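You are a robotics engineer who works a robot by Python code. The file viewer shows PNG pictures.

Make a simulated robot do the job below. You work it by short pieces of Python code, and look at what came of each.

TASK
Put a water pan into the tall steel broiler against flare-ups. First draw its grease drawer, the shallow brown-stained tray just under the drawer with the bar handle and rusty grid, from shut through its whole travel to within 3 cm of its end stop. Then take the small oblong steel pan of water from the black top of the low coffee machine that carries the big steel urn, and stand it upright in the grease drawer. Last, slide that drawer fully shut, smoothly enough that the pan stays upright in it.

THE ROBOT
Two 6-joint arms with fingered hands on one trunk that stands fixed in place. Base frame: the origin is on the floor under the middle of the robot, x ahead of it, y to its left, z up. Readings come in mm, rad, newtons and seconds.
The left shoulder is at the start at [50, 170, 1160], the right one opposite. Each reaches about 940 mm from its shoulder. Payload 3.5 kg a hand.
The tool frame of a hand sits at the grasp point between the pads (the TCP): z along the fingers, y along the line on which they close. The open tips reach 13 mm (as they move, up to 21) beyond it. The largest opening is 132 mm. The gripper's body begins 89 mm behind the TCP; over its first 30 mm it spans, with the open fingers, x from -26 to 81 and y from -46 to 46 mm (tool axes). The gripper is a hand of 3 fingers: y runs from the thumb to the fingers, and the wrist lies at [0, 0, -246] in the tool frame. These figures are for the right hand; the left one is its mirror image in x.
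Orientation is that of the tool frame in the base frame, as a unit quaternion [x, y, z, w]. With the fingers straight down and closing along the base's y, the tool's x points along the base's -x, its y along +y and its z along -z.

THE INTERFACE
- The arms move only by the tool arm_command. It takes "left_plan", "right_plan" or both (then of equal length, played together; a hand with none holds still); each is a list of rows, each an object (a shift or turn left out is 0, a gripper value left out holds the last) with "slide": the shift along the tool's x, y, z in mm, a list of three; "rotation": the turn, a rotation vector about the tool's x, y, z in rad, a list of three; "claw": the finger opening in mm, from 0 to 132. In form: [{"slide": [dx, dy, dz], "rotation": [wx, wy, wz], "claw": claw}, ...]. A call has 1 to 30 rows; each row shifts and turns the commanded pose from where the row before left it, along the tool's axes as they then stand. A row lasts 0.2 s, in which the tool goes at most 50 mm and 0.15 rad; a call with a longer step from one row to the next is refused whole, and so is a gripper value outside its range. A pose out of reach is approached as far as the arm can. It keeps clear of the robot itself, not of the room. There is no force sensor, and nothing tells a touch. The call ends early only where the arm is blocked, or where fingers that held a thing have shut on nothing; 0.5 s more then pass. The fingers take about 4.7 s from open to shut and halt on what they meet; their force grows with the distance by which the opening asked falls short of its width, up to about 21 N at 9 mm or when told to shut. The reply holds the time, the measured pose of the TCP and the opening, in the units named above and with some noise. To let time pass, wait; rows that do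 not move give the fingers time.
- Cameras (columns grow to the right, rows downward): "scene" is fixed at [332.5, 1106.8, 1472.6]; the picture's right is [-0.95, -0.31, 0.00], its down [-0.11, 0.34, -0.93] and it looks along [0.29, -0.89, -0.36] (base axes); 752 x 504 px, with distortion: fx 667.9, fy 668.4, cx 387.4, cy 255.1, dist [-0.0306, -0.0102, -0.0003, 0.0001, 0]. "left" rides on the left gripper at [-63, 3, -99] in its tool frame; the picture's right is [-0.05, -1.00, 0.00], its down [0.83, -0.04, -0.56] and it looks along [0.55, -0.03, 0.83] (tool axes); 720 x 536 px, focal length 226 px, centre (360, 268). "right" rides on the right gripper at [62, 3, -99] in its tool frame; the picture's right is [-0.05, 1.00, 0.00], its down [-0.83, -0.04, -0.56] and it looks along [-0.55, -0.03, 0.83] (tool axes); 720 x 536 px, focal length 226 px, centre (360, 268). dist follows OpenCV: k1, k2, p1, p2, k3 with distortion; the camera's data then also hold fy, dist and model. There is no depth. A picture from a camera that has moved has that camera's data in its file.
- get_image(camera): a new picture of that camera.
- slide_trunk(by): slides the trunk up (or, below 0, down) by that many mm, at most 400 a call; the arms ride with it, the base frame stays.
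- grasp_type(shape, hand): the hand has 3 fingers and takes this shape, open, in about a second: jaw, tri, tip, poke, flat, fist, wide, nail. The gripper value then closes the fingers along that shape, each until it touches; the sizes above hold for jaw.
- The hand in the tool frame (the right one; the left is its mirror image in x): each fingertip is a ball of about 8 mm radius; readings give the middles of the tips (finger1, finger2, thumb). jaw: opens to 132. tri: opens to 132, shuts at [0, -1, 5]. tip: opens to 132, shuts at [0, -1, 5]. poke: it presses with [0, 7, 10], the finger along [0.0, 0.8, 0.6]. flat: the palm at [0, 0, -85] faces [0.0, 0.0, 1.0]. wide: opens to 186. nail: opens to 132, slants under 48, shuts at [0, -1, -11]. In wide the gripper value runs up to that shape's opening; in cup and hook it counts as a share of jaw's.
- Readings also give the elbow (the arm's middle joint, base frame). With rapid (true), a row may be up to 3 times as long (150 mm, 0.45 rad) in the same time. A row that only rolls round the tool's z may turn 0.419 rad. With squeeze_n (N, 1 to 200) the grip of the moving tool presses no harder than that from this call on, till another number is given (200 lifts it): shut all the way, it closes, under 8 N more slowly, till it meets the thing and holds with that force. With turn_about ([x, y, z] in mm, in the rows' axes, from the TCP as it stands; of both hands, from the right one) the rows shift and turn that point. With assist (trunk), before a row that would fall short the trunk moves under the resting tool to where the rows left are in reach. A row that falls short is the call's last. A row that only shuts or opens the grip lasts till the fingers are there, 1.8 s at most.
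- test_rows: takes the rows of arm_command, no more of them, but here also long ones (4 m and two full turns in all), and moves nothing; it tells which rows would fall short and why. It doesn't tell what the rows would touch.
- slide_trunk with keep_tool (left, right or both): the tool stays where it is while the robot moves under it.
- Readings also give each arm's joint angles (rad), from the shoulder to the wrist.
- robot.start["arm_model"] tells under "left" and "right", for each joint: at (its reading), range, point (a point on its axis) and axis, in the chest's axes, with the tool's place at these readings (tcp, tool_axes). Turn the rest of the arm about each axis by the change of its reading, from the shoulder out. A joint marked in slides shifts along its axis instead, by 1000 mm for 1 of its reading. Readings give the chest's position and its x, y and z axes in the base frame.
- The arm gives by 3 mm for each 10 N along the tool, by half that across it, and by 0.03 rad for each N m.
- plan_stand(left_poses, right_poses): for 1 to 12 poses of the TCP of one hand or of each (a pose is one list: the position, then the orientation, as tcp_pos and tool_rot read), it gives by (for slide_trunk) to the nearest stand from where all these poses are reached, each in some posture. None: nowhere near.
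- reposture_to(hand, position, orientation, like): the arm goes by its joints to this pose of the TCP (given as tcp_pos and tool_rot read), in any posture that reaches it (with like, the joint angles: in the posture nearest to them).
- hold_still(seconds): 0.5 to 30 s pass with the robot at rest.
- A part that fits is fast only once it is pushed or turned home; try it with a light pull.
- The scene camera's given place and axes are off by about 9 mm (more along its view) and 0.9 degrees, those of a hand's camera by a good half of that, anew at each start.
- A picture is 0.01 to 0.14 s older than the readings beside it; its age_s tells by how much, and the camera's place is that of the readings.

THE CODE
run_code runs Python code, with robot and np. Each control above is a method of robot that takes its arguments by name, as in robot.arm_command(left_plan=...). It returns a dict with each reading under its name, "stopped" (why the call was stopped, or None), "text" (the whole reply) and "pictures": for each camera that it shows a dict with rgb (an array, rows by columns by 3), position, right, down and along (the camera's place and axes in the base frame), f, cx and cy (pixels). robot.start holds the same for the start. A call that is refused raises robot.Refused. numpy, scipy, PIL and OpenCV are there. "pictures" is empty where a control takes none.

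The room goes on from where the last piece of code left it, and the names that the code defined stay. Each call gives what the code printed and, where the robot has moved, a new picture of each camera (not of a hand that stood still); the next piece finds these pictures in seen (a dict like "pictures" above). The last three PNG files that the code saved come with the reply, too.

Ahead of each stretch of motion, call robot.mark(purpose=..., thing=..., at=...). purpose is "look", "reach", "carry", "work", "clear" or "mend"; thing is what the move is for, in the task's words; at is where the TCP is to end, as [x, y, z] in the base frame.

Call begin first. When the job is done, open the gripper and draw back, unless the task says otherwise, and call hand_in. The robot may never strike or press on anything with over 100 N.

Request:
begin()

```text
The code runs in /workdir/runs/start0.
time: 0.0
left_tcp_pos: [685.8, 110.0, 1056.9]
left_tool_rot: [0.0, 1.0, -0.001, 0.0]
left_width: 132.0
left_shape: jaw
left_fingertips: [[-12.0, 74.2, 4.7], [11.7, 74.3, 4.5], [-0.3, -74.5, 2.9]]
left_joint angles: [-0.093, 1.792, 0.0, 0.234, 0.0, -1.792, 1.663]
left_elbow: [591.0, 120.4, 1282.5]
right_tcp_pos: [469.4, -476.8, 1056.2]
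right_tool_rot: [0.0, 1.0, 0.001, 0.0]
right_width: 132.2
right_shape: jaw
right_fingertips: [[11.8, 73.9, 4.9], [-12.2, 73.7, 4.8], [-0.2, -75.0, 4.0]]
right_joint angles: [0.632, 1.841, 0.0, 0.12, 0.0, -1.841, -2.203]
right_elbow: [392.5, -419.7, 1277.4]
trunk travel left (down, up): [-645.0, 65.0]
chest position: [0.4, 0.0, 1158.5]
chest axes: [[1.0, 0.0, -0.0002], [0.0, 1.0, 0.0004], [0.0002, -0.0004, 1.0]]
at 0 s; pictures: scene, right, left
```

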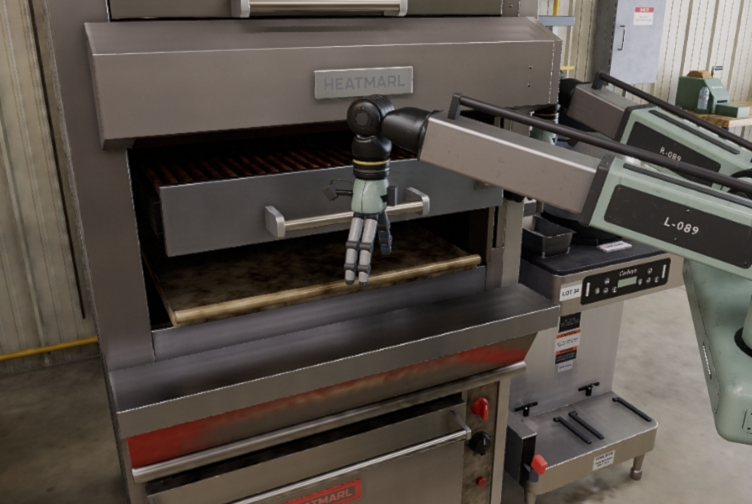

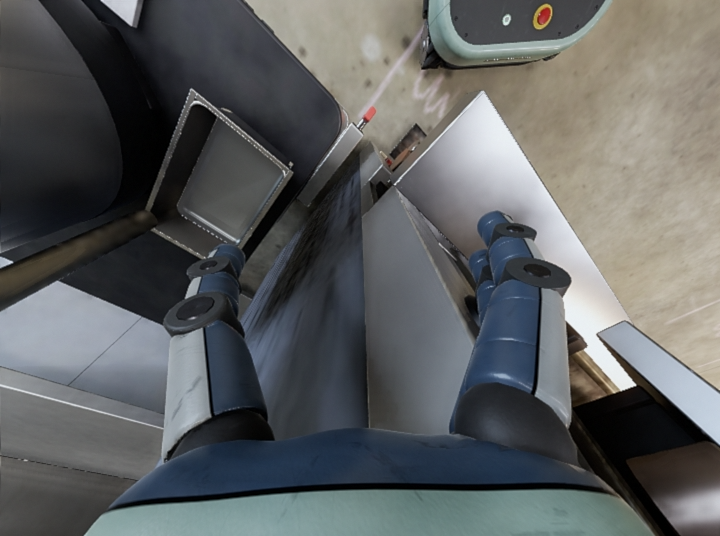

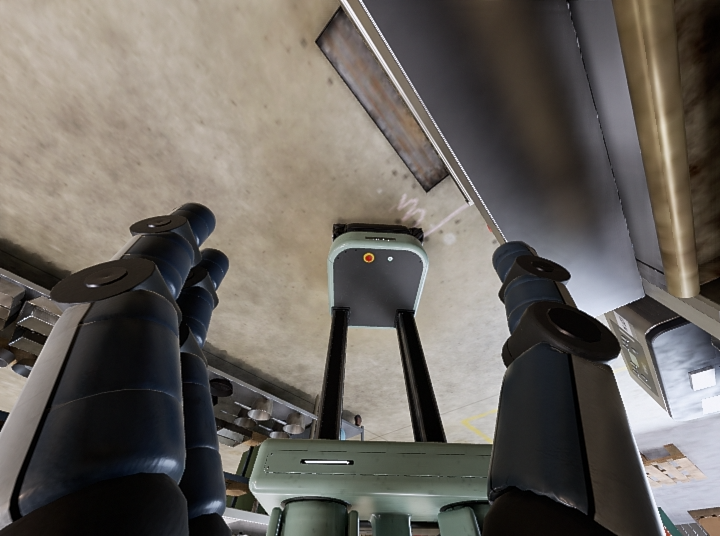

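```python
import json, cv2, os
from PIL import Image
s=robot.start
print(s.keys())
print(s['text'])
print(json.dumps(s['arm_model'],default=lambda o:o.tolist()))
for k,p in s['pictures'].items():
    print(k,{a:b for a,b in p.items() if a!='rgb'})
    Image.fromarray(p['rgb']).save(f'{k}0_raw.png')
for k,p in s['pictures'].items():
    im=Image.fromarray(p['rgb']); im.resize((im.width*2,im.height*2),Image.LANCZOS).save(f'{k}0.png')
print([m for m in dir(robot) if not m.startswith('_')])
```

```text
dict_keys(['stopped', 'text', 'time', 'left_tcp_pos', 'left_tool_rot', 'left_width', 'left_shape', 'left_fingertips', 'left_joint angles', 'left_elbow', 'right_tcp_pos', 'right_tool_rot', 'right_width', 'right_shape', 'right_fingertips', 'right_joint angles', 'right_elbow', 'trunk travel left (down, up)', 'chest position', 'chest axes', 'pictures', 'arm_model'])
time: 0.0
left_tcp_pos: [685.8, 110.0, 1056.9]
left_tool_rot: [0.0, 1.0, -0.001, 0.0]
left_width: 132.0
left_shape: jaw
left_fingertips: [[-12.0, 74.2, 4.7], [11.7, 74.3, 4.5], [-0.3, -74.5, 2.9]]
left_joint angles: [-0.093, 1.792, 0.0, 0.234, 0.0, -1.792, 1.663]
left_elbow: [591.0, 120.4, 1282.5]
right_tcp_pos: [469.4, -476.8, 1056.2]
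right_tool_rot: [0.0, 1.0, 0.001, 0.0]
right_width: 132.2
right_shape: jaw
right_fingertips: [[11.8, 73.9, 4.9], [-12.2, 73.7, 4.8], [-0.2, -75.0, 4.0]]
right_joint angles: [0.632, 1.841, 0.0, 0.12, 0.0, -1.841, -2.203]
right_elbow: [392.5, -419.7, 1277.4]
trunk travel left (down, up): [-645.0, 65.0]
chest position: [0.4, 0.0, 1158.5]
chest axes: [[1.0, 0.0, -0.0002], [0.0, 1.0, 0.0004], [0.0002, -0.0004, 1.0]]
{"left": {"at": [-0.09303, 1.79298, 0.00017, 0.23387, -0.00035, -1.79315, 1.66312], "range": [[-1.8675, 1.8675], [0.66323, 2.40855], [0.0, 0.0], [0.0, 0.27925], [-2.86234, 2.86234], [-2.00713, 2.00713], [-3.00197, 3.00197]], "point": [[49.8, 170.4, -129.4], [49.8, 170.5, 0.6], [341.1, 143.4, 66.8], [587.6, 120.4, 122.8], [587.6, 120.4, 122.8], [684.8, 111.3, 144.8], [684.8, 111.3, 79.8]], "axis": [[-0.0002, 0.0004, 1.0], [-0.0928, -0.9957, 0.0004], [0.0, 0.0, 0.0], [0.9712, -0.0904, 0.2205], [-0.9712, 0.0904, -0.2205], [-0.0927, -0.9957, 0.0001], [0.0, 0.0001, 1.0]], "slides": [false, false, false, true, false, false, false], "tcp": [684.8, 111.3, -101.5], "tool_axes": [[-1.0, 0.0006, 0.0], [0.0006, 1.0, -0.0001], [0.0, -0.0001, -1.0]]}, "right": {"at": [0.63181, 1.84062, 0.0, 0.11973, 0.0, -1.84062, -2.20261], "range": [[-1.8675, 1.8675], [0.66323, 2.40855], [0.0, 0.0], [0.0, 0.27925], [-2.86234, 2.86234], [-2.00713, 2.00713], [-3.00197, 3.00197]], "point": [[49.8, -169.6, -129.2], [49.8, -169.5, 0.8], [283.1, -340.2, 80.9], [391.7, -419.7, 118.2], [391.7, -419.7, 118.2], [469.5, -476.7, 144.9], [469.5, -476.7, 79.9]], "axis": [[0.0002, -0.0004, -1.0], [-0.5906, -0.807, 0.0002], [0.0, 0.0, 0.0], [0.7777, -0.5691, 0.267], [0.7777, -0.5691, 0.267], [-0.5906, -0.807, 0.0003], [0.0002, -0.0005, -1.0]], "slides": [false, false, false, true, false, false, false], "tcp":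 [469.5, -476.8, -101.5], "tool_axes": [[-1.0, 0.0, -0.0002], [0.0, 1.0, -0.0005], [0.0002, -0.0005, -1.0]]}}
scene {'position': array([ 332.5, 1106.8, 1472.6]), 'right': array([-0.9507, -0.3102,  0.    ]), 'down': array([-0.1111,  0.3405, -0.9337]), 'along': array([ 0.2897, -0.8876, -0.3581]), 'f': 667.9, 'cx': 387.4, 'cy': 255.1, 'fy': 668.4, 'dist': array([-0.0306, -0.0102, -0.0003,  0.0001,  0.    ]), 'model': 'radial', 'age_s': 0.042}
right {'position': array([ 407.6, -473.7, 1155.3]), 'right': array([0.0529, 0.9986, 0.001 ]), 'down': array([ 0.8301, -0.0445,  0.5558]), 'along': array([ 0.5551, -0.0286, -0.8314]), 'f': 226.4, 'cx': 360.0, 'cy': 268.0, 'age_s': 0.037}
left {'position': array([ 747.6,  115.8, 1156.2]), 'right': array([ 0.051 , -0.9987, -0.0017]), 'down': array([-0.8299, -0.0433,  0.5561]), 'along': array([-0.5554, -0.0269, -0.8311]), 'f': 226.4, 'cx': 360.0, 'cy': 268.0, 'age_s': 0.031}
['Refused', 'start']
at 0 s; pictures: scene0.png, right0.png, left0.png
```

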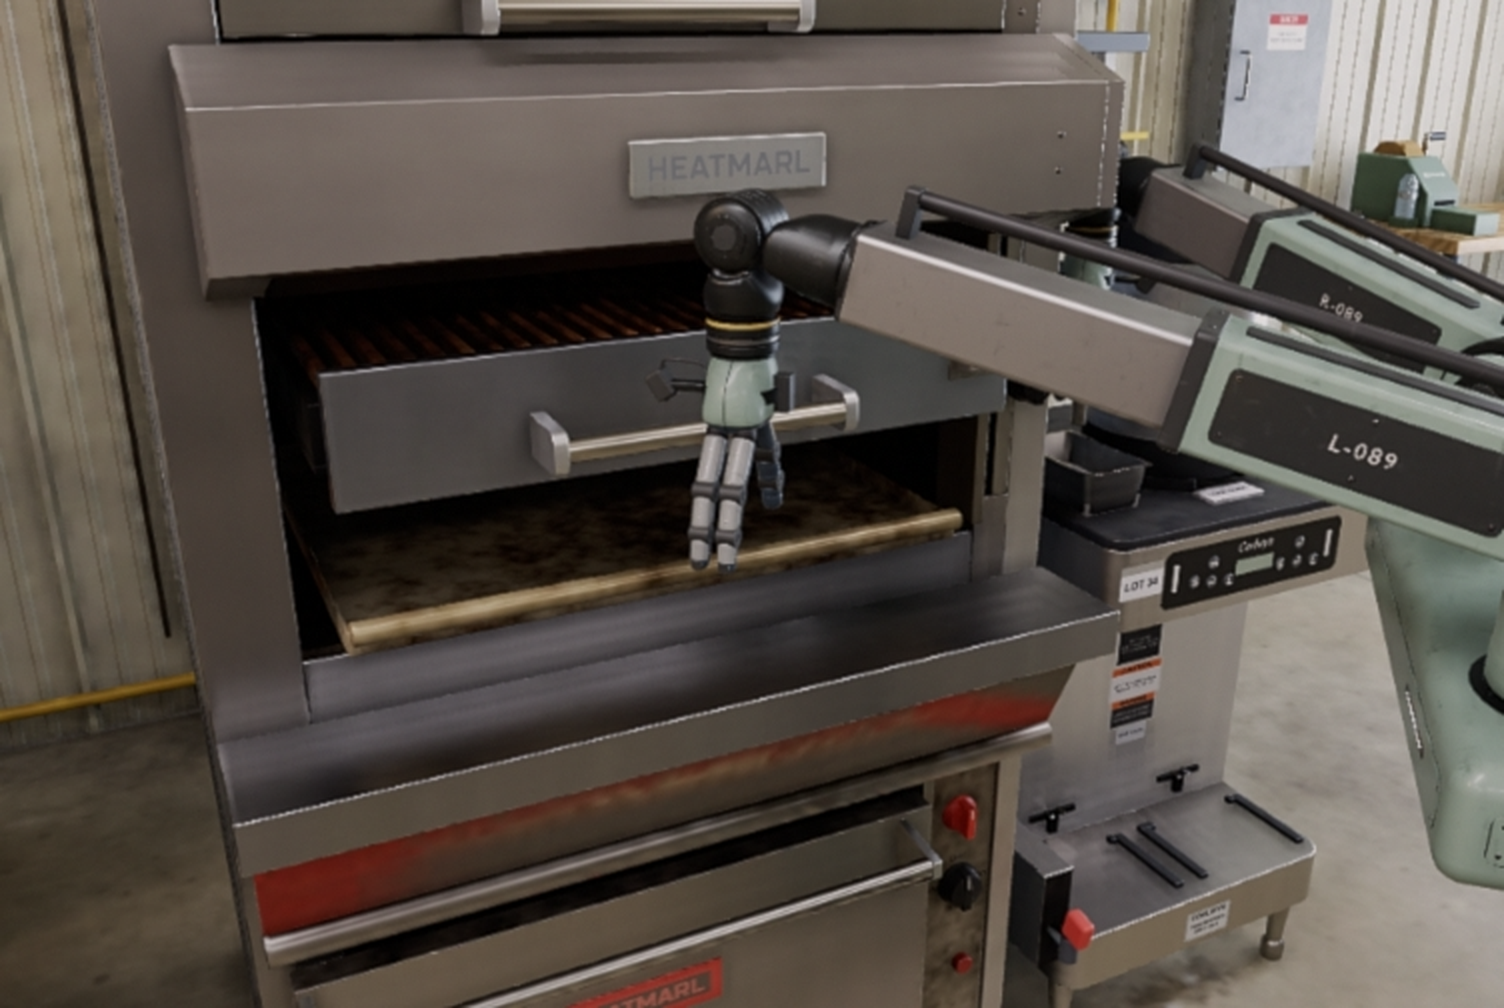

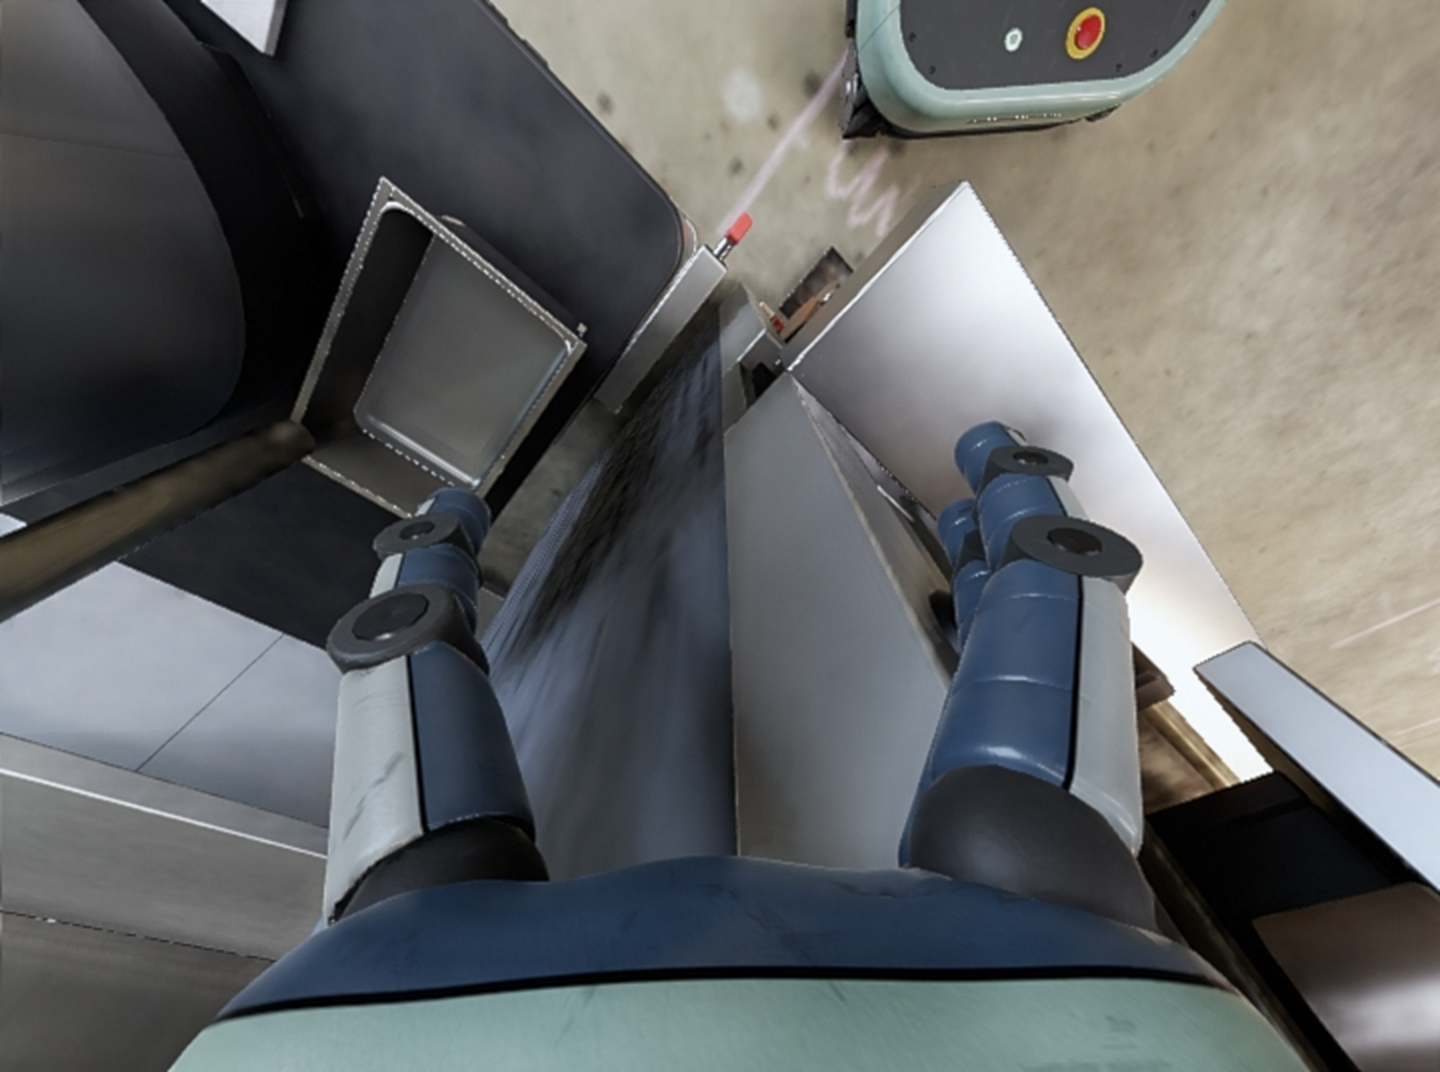

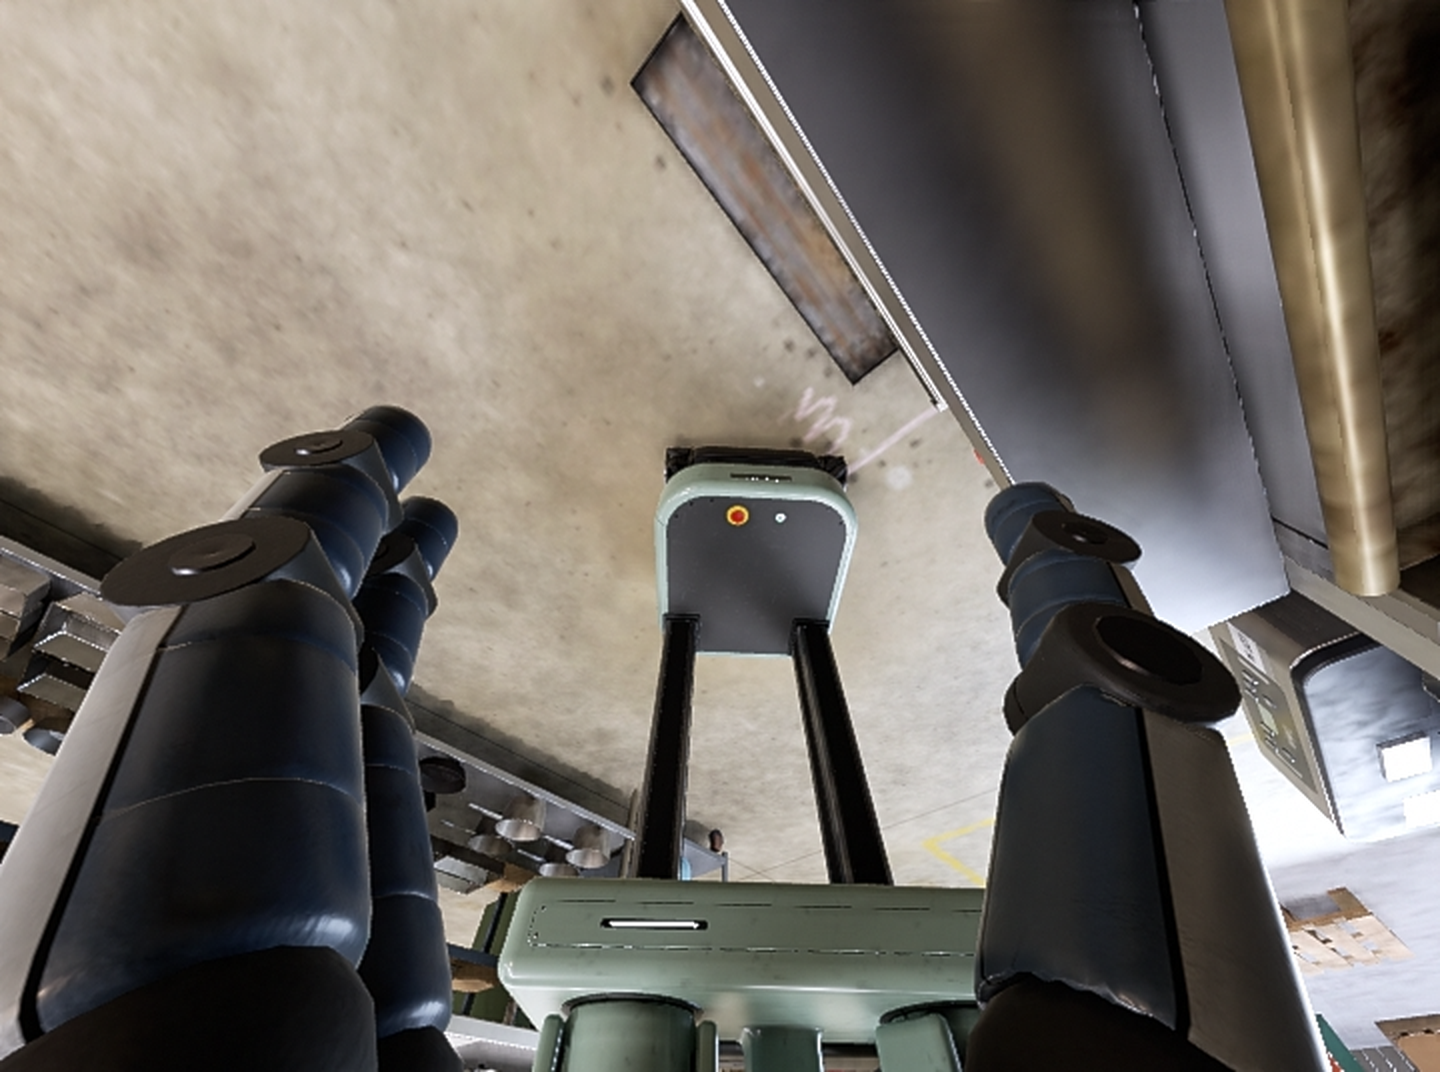

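```python
from scipy.spatial.transform import Rotation as Rot
np.set_printoptions(precision=3,suppress=True,linewidth=150)
def ray(p,u,v):
    if 'dist' in p and p.get('dist') is not None:
        K=np.array([[p['f'],0,p['cx']],[0,p['fy'],p['cy']],[0,0,1]])
        x,y=cv2.undistortPoints(np.array([[[u,v]]],float),K,np.array(p['dist'],float))[0,0]
    else:
        x=(u-p['cx'])/p['f']; y=(v-p['cy'])/p['f']
    d=x*np.array(p['right'])+y*np.array(p['down'])+np.array(p['along'])
    return np.array(p['position'],float),d/np.linalg.norm(d)
def proj(p,X):
    X=np.atleast_2d(np.array(X,float))-np.array(p['position'])
    z=X@np.array(p['along']); x=X@np.array(p['right'])/z; y=X@np.array(p['down'])/z
    if p.get('dist') is not None:
        k1,k2,p1,p2,k3=p['dist']; r2=x*x+y*y; g=1+k1*r2+k2*r2*r2+k3*r2**3
        x,y=x*g+2*p1*x*y+p2*(r2+2*x*x), y*g+p1*(r2+2*y*y)+2*p2*x*y
        return np.stack([p['f']*x+p['cx'],p['fy']*y+p['cy']],1)
    return np.stack([p['f']*x+p['cx'],p['f']*y+p['cy']],1)
def tri(*obs):
    A=np.zeros((3,3));b=np.zeros(3);rs=[]
    for p,u,v in obs:
        o,d=ray(p,u,v);M=np.eye(3)-np.outer(d,d);A+=M;b+=M@o;rs.append((o,d))
    X=np.linalg.solve(A,b)
    return X,[round(float(np.linalg.norm(np.cross(X-o,d))),1) for o,d in rs]
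def onz(p,u,v,z):
    o,d=ray(p,u,v);return o+d*(z-o[2])/d[2]
def crop(p,x0,y0,x1,y1,k,name,gamma=1.0,pts=None,grid=True):
    rgb=p['rgb'] if isinstance(p,dict) else p
    im=np.array(rgb[y0:y1,x0:x1]).astype(np.float32)
    im=255*(im/255)**gamma
    im=cv2.resize(im,None,fx=k,fy=k,interpolation=cv2.INTER_CUBIC).clip(0,255).astype(np.uint8)
    im=np.ascontiguousarray(im)
    if grid:
        st=10 if k>=6 else (20 if k>=3 else 50)
        for x in range((x0//st+1)*st,x1,st):
            X=int((x-x0+0.5)*k);cv2.line(im,(X,0),(X,8),(0,255,0),1);cv2.putText(im,str(x),(X-12,20),0,0.4,(0,255,0),1)
        for y in range((y0//st+1)*st,y1,st):
            Y=int((y-y0+0.5)*k);cv2.line(im,(0,Y),(8,Y),(0,255,0),1);cv2.putText(im,str(y),(10,Y+4),0,0.4,(0,255,0),1)
    if pts is not None:
        for u,v in pts:
            if np.isfinite(u) and abs(u)<5000 and abs(v)<5000:
                cv2.circle(im,(int((u-x0+0.5)*k),int((v-y0+0.5)*k)),2,(255,0,0),-1)
    Image.fromarray(im).save(name)
def avg(cam,n=6):
    ps=[robot.get_image(camera=cam)['pictures'][cam] for _ in range(n)]
    p=dict(ps[0]);p['rgb']=np.mean([q['rgb'] for q in ps],0)
    for k in('position','right','down','along'):p[k]=np.mean([q[k] for q in ps],0)
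    return p
S0=avg('scene');R0=avg('right');L0=avg('left')
crop(S0,460,170,660,330,7,'a.png',0.7)
crop(R0,120,60,340,290,5,'b.png',0.7)
crop(S0,100,220,300,440,5,'c.png',0.7)
```

```text
at 0 s; pictures: a.png, b.png, c.png
```

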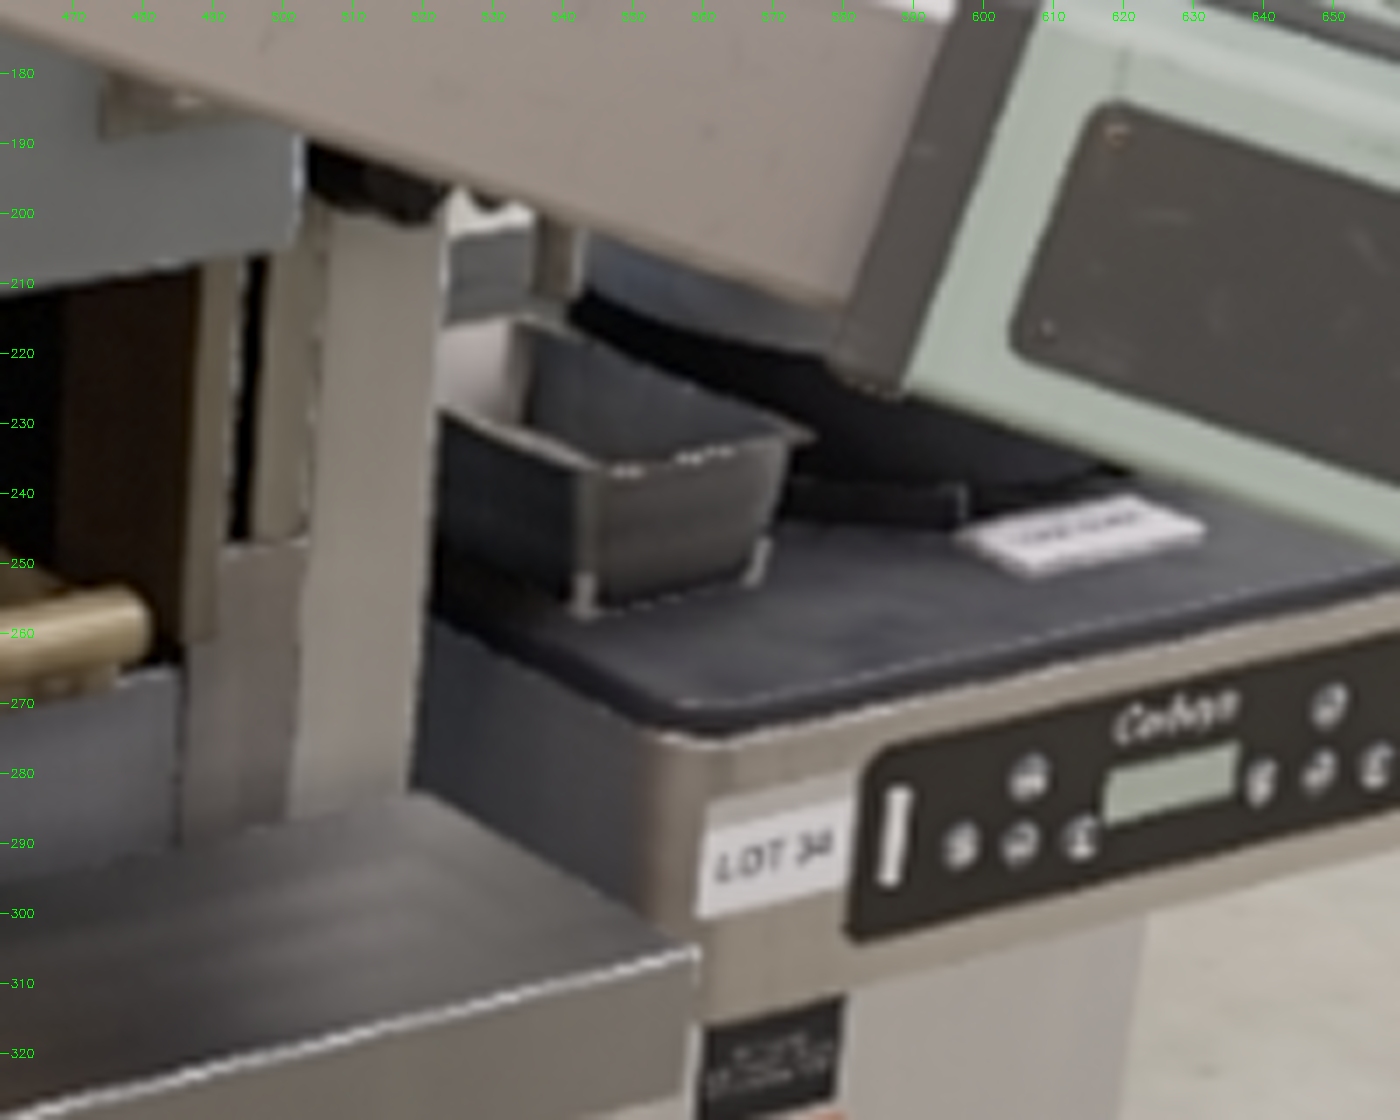

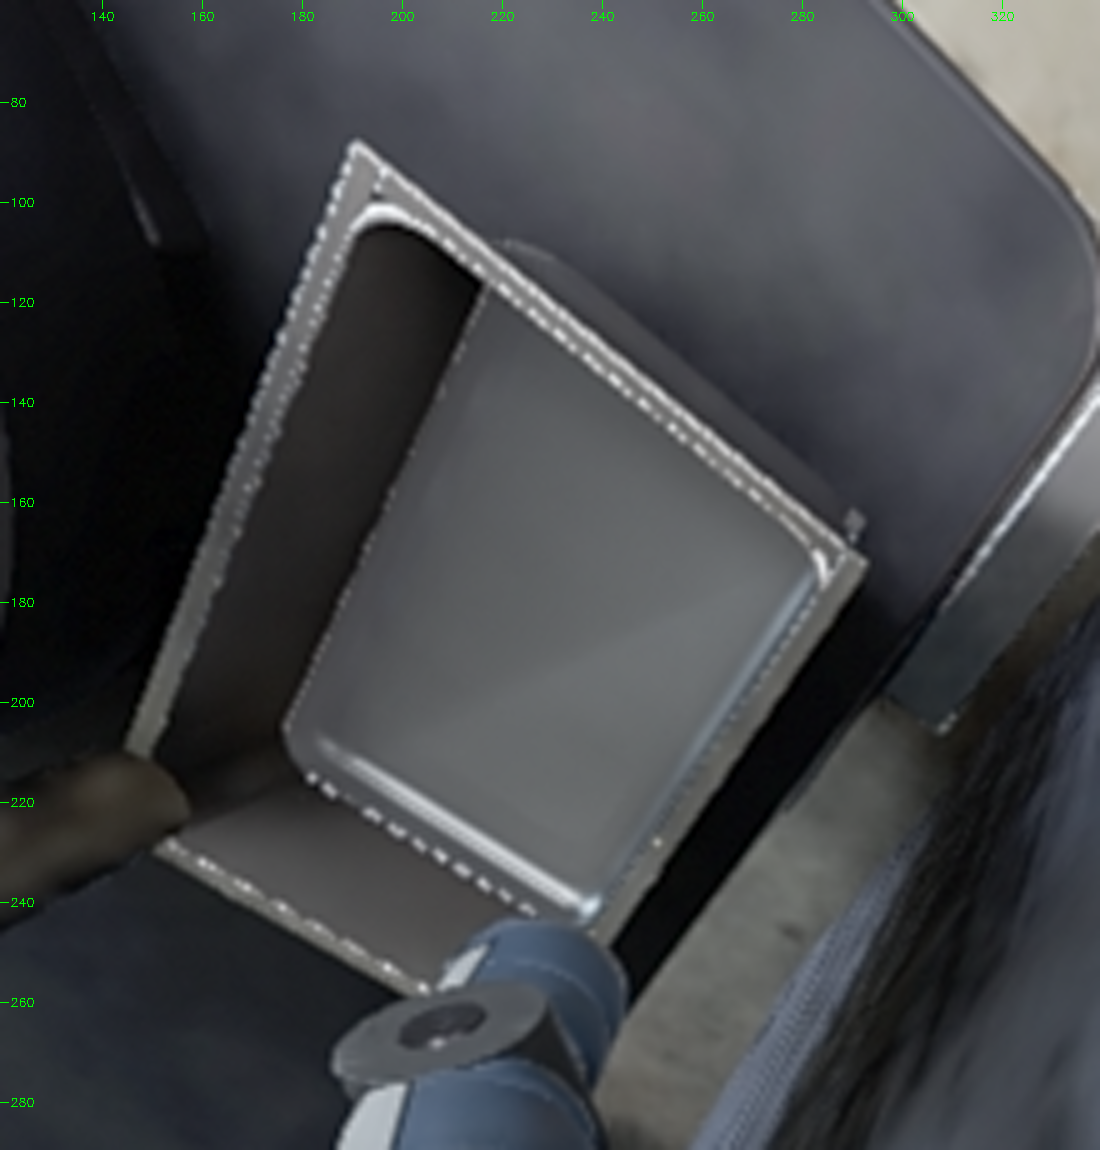

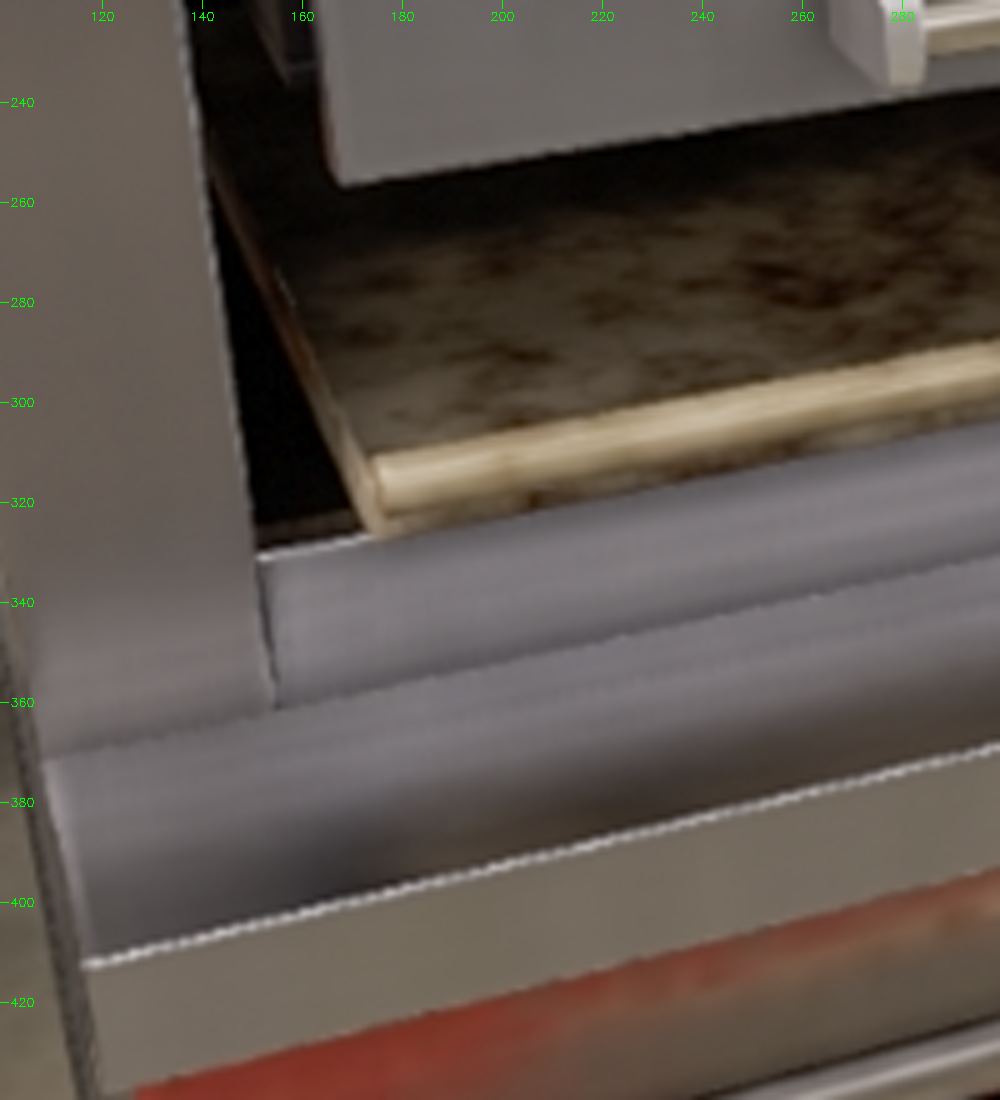

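```python
print('shelf RF',tri((S0,559,305.5),(R0,483,90)))
print('shelf RB',tri((S0,519,282.5),(R0,394,185),(L0,644,296.5)))
print('lip R end',tri((S0,479,258.5),(L0,684,293)))
print('pan near-left',tri((S0,543,237),(R0,293,172)))
print('pan near-right',tri((S0,576,231.7),(R0,190.5,87.5)))
crop(L0,560,150,720,420,5,'a.png',0.7)
crop(R0,360,60,720,480,3,'b.png',0.7)
crop(S0,380,150,560,330,6,'c.png',0.6)
```

```text
shelf RF (array([ 388.743, -328.26 ,  819.317]), [0.6, 0.6])
shelf RB (array([ 491.899, -430.918,  825.36 ]), [4.6, 2.1, 5.4])
lip R end (array([ 575.484, -323.046,  918.888]), [4.9, 4.9])
pan near-left (array([ 452.421, -545.254,  905.207]), [0.9, 0.9])
pan near-right (array([ 376.983, -620.46 ,  903.123]), [1.7, 1.7])
at 0 s; pictures: a.png, b.png, c.png
```

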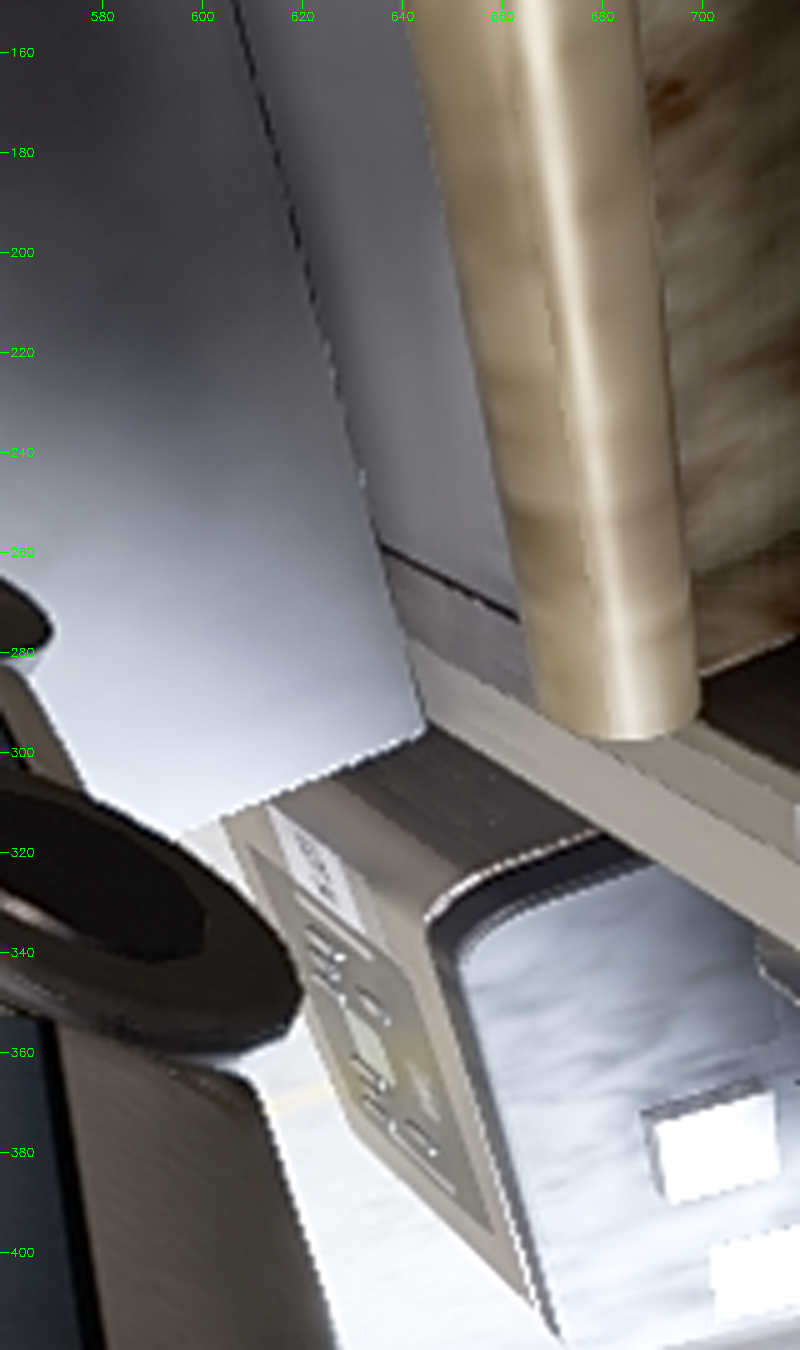

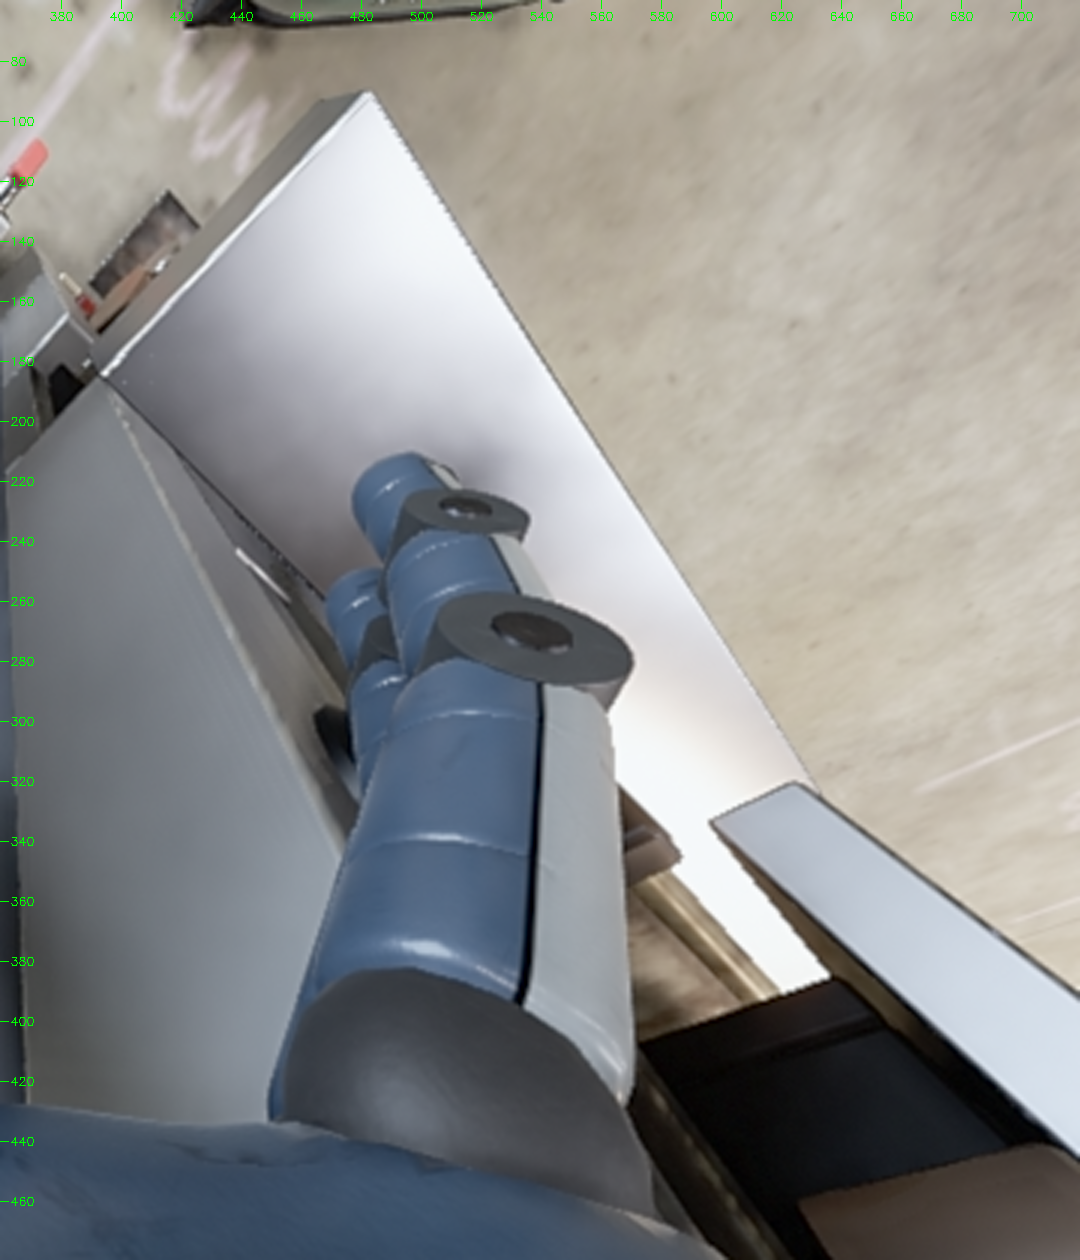

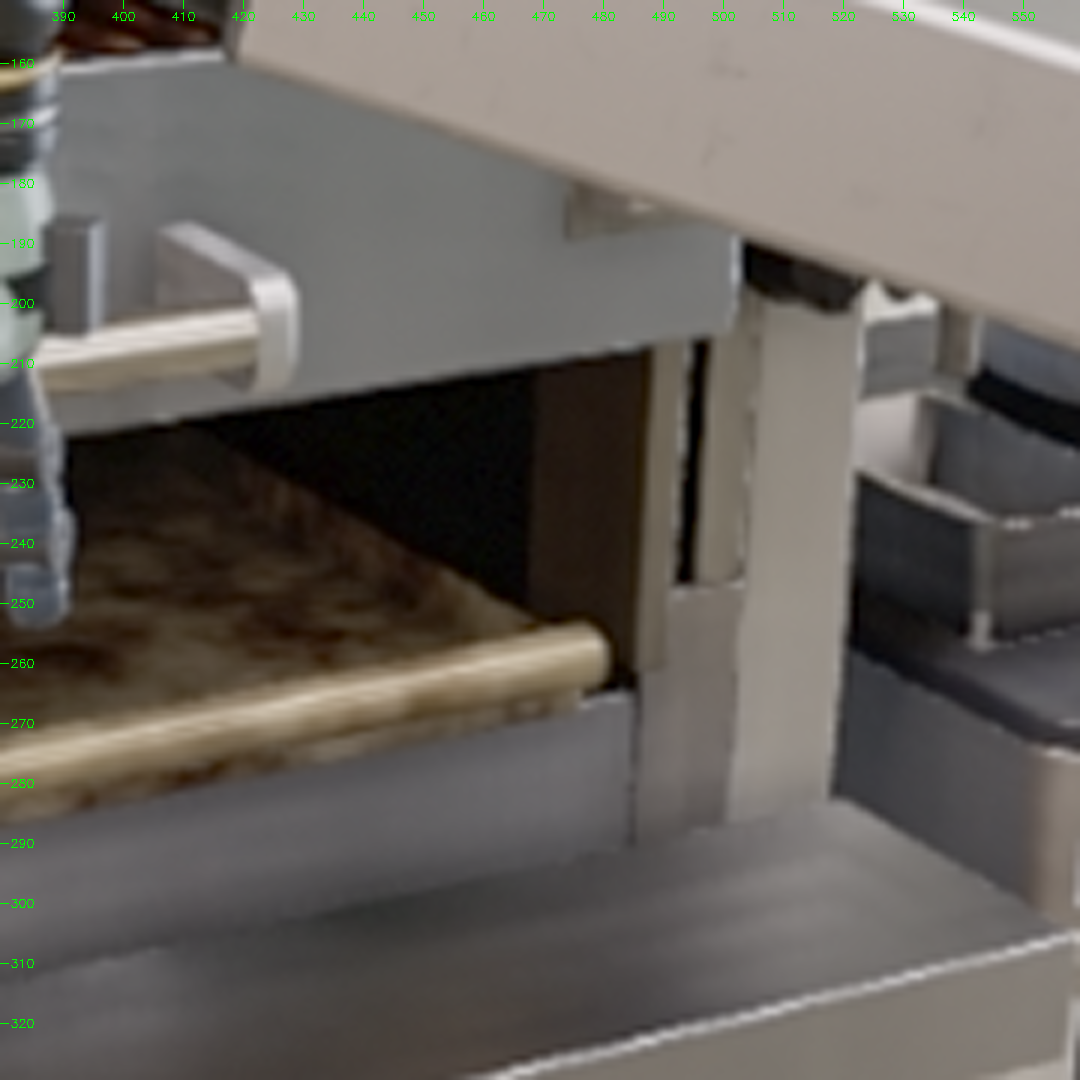

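```python
zs=820
for n,(u,v) in dict(LF=(116.5,412.3),LB=(108.5,371),RF=(559,305.5),RB=(519,282.5),m=(299,369)).items():
    print(n,onz(S0,u,v,zs))
print('left cam shelf front',onz(L0,361,0,zs),onz(L0,506,240,zs))
print('left cam shelf back',onz(L0,568,5,zs),onz(L0,636,258,zs),onz(L0,644,296,zs))
print('right cam shelf front',onz(R0,483,90,zs),onz(R0,632,322,zs),onz(R0,394,185,zs))
for z in (910,918,925):
    print(z,'lip',onz(S0,176,316,z),onz(S0,479,258.5,z),'L',onz(L0,684,293,z),onz(L0,643,0,z),onz(L0,665,150,z))
```

```text
LF [1066.75   340.818  820.   ]
LB [1171.532  233.233  820.   ]
RF [ 388.064 -326.836  820.   ]
RB [ 493.146 -432.068  820.   ]
m [832.877 112.582 820.   ]
left cam shelf front [844.036 120.302 820.   ] [ 590.923 -132.564  820.   ]
left cam shelf back [851.17  -87.497 820.   ] [ 568.641 -371.207  820.   ] [ 486.338 -449.347  820.   ]
right cam shelf front [ 389.405 -328.531  820.   ] [800.102  84.075 820.   ] [ 491.415 -429.097  820.   ]
910 lip [1070.195  145.371  910.   ] [ 578.526 -332.705  910.   ] L [ 564.557 -350.028  910.   ] [828.606 -86.246 910.   ] [ 735.731 -180.052  910.   ]
918 lip [1059.706  159.042  918.   ] [ 575.028 -312.236  918.   ] L [ 570.505 -334.891  918.   ] [825.973 -79.681 918.   ] [ 736.117 -170.438  918.   ]
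925 lip [1050.527  171.005  925.   ] [ 571.966 -294.325  925.   ] L [ 575.709 -321.647  925.   ] [823.67  -73.937 925.   ] [ 736.454 -162.026  925.   ]
at 0 s; pictures: none, as the robot has not moved
```

```python
th=np.radians(45)
U=np.array([np.cos(th),np.sin(th),0]);N=np.array([-np.sin(th),np.cos(th),0]);Z=np.array([0,0,1.])
B=np.stack([U,N,Z],1)
def tob(X):return np.array(X)@B
def frb(a,o=None,z=None):
    return B@(np.array(a,float) if o is None else np.array([a,o,z],float))
def ono(p,u,v,o):
    c,d=ray(p,u,v);return tob(c+d*(o-c@N)/(d@N))
def ona(p,u,v,a):
    c,d=ray(p,u,v);return tob(c+d*(a-c@U)/(d@U))
def trib(*o):
    X,e=tri(*o);return tob(X),e
print('upper front BR',trib((S0,502,205),(R0,625,320)))
for o in(-600,-610,-620):
    print(o,'BL',ono(S0,168,256.5,o),'TL',ono(S0,161,187,o),'BR',ono(S0,502,205,o),'T',ono(S0,416,159,o))
print('pipe bottom',trib((S0,539,212),(R0,150,220)))
for o in(-530,-540,-550,-560):
    print(o,'handle',ono(S0,281,227,o),ono(S0,426,206,o), ono(S0,281,237,o))
print('handle root',ono(S0,268,207,-608),ono(S0,409,187,-608),ono(S0,267,226,-608))
for o in(-560,-580,-600):
    print(o,'hood',ono(S0,104,140,o),ono(S0,94,55,o),ono(S0,560,41,o),ono(S0,556,103,o))
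print('opening',ono(S0,151,331,-658),ono(S0,485,265,-658),ono(S0,128,149,-658))
for uv in[(293,172),(190.5,87.5),(145,209),(150,229),(204,259),(241,249)]:
    print(uv,tob(onz(R0,*uv,904)))
print('pan far right', tob(onz(S0,536,214.5,904)))
print('pan bottom near-left',trib((S0,543,257.5),(R0,291,162)))
print('pan bottom near-right',trib((S0,567,253),(R0,221,108)))
print('card',trib((S0,607,251.5),(R0,135,27)),trib((S0,597,246.5),(R0,135,27)))
crop(R0,0,0,300,420,3,'a.png',0.5)
crop(S0,480,0,752,260,4,'b.png',0.6)
```

```text
upper front BR (array([ 158.056, -589.695, 1051.099]), [0.9, 0.9])
-600 BL [ 867.431 -600.    1051.428] TL [ 864.735 -600.    1176.941] BR [ 151.067 -600.    1048.087] T [ 370.766 -600.    1173.66 ]
-610 BL [ 866.121 -610.    1047.758] TL [ 863.401 -610.    1174.364] BR [ 143.515 -610.    1044.388] T [ 365.128 -610.    1171.055]
-620 BL [ 864.812 -620.    1044.088] TL [ 862.068 -620.    1171.788] BR [ 135.962 -620.    1040.688] T [ 359.49 -620.   1168.45]
pipe bottom (array([-154.212, -839.459,  923.976]), [3.2, 3.2])
-530 handle [ 680.392 -530.    1098.43 ] [ 386.321 -530.    1096.661] [ 681.487 -530.    1079.976]
-540 handle [ 677.261 -540.    1094.958] [ 380.461 -540.    1093.172] [ 678.366 -540.    1076.332]
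-550 handle [ 674.13  -550.    1091.485] [ 374.601 -550.    1089.683] [ 675.245 -550.    1072.689]
-560 handle [ 670.999 -560.    1088.013] [ 368.741 -560.    1086.194] [ 672.125 -560.    1069.045]
handle root [ 678.578 -608.    1113.756] [ 381.598 -608.    1115.299] [ 682.9   -608.    1077.418]
-560 hood [ 946.133 -560.    1271.604] [ 942.927 -560.    1398.145] [  60.598 -560.    1394.745] [  57.301 -560.    1269.614]
-580 hood [ 944.839 -580.    1267.974] [ 941.576 -580.    1396.8  ] [  43.313 -580.    1393.339] [  39.957 -580.    1265.949]
-600 hood [ 943.546 -600.    1264.344] [ 940.225 -600.    1395.455] [  26.029 -600.    1391.933] [  22.613 -600.    1262.283]
opening [ 907.879 -658.     887.335] [ 145.889 -658.     883.797] [ 903.629 -658.    1234.902]
(293, 172) [ -66.35 -705.2   904.  ]
(190.5, 87.5) [-170.343 -706.002  904.   ]
(145, 209) [-169.808 -851.179  904.   ]
(150, 229) [-158.588 -874.042  904.   ]
(204, 259) [ -94.433 -872.927  904.   ]
(241, 249) [ -65.371 -826.922  904.   ]
pan far right [-173.625 -869.648  904.   ]
pan bottom near-left (array([ -79.659, -716.443,  843.109]), [0.3, 0.3])
pan bottom near-right (array([-169.642, -724.02 ,  837.534]), [1.0, 1.0])
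card (array([-284.471, -713.731,  822.248]), [14.5, 14.5]) (array([-259.407, -713.177,  843.858]), [3.3, 3.3])
at 0 s; pictures: a.png, b.png
```

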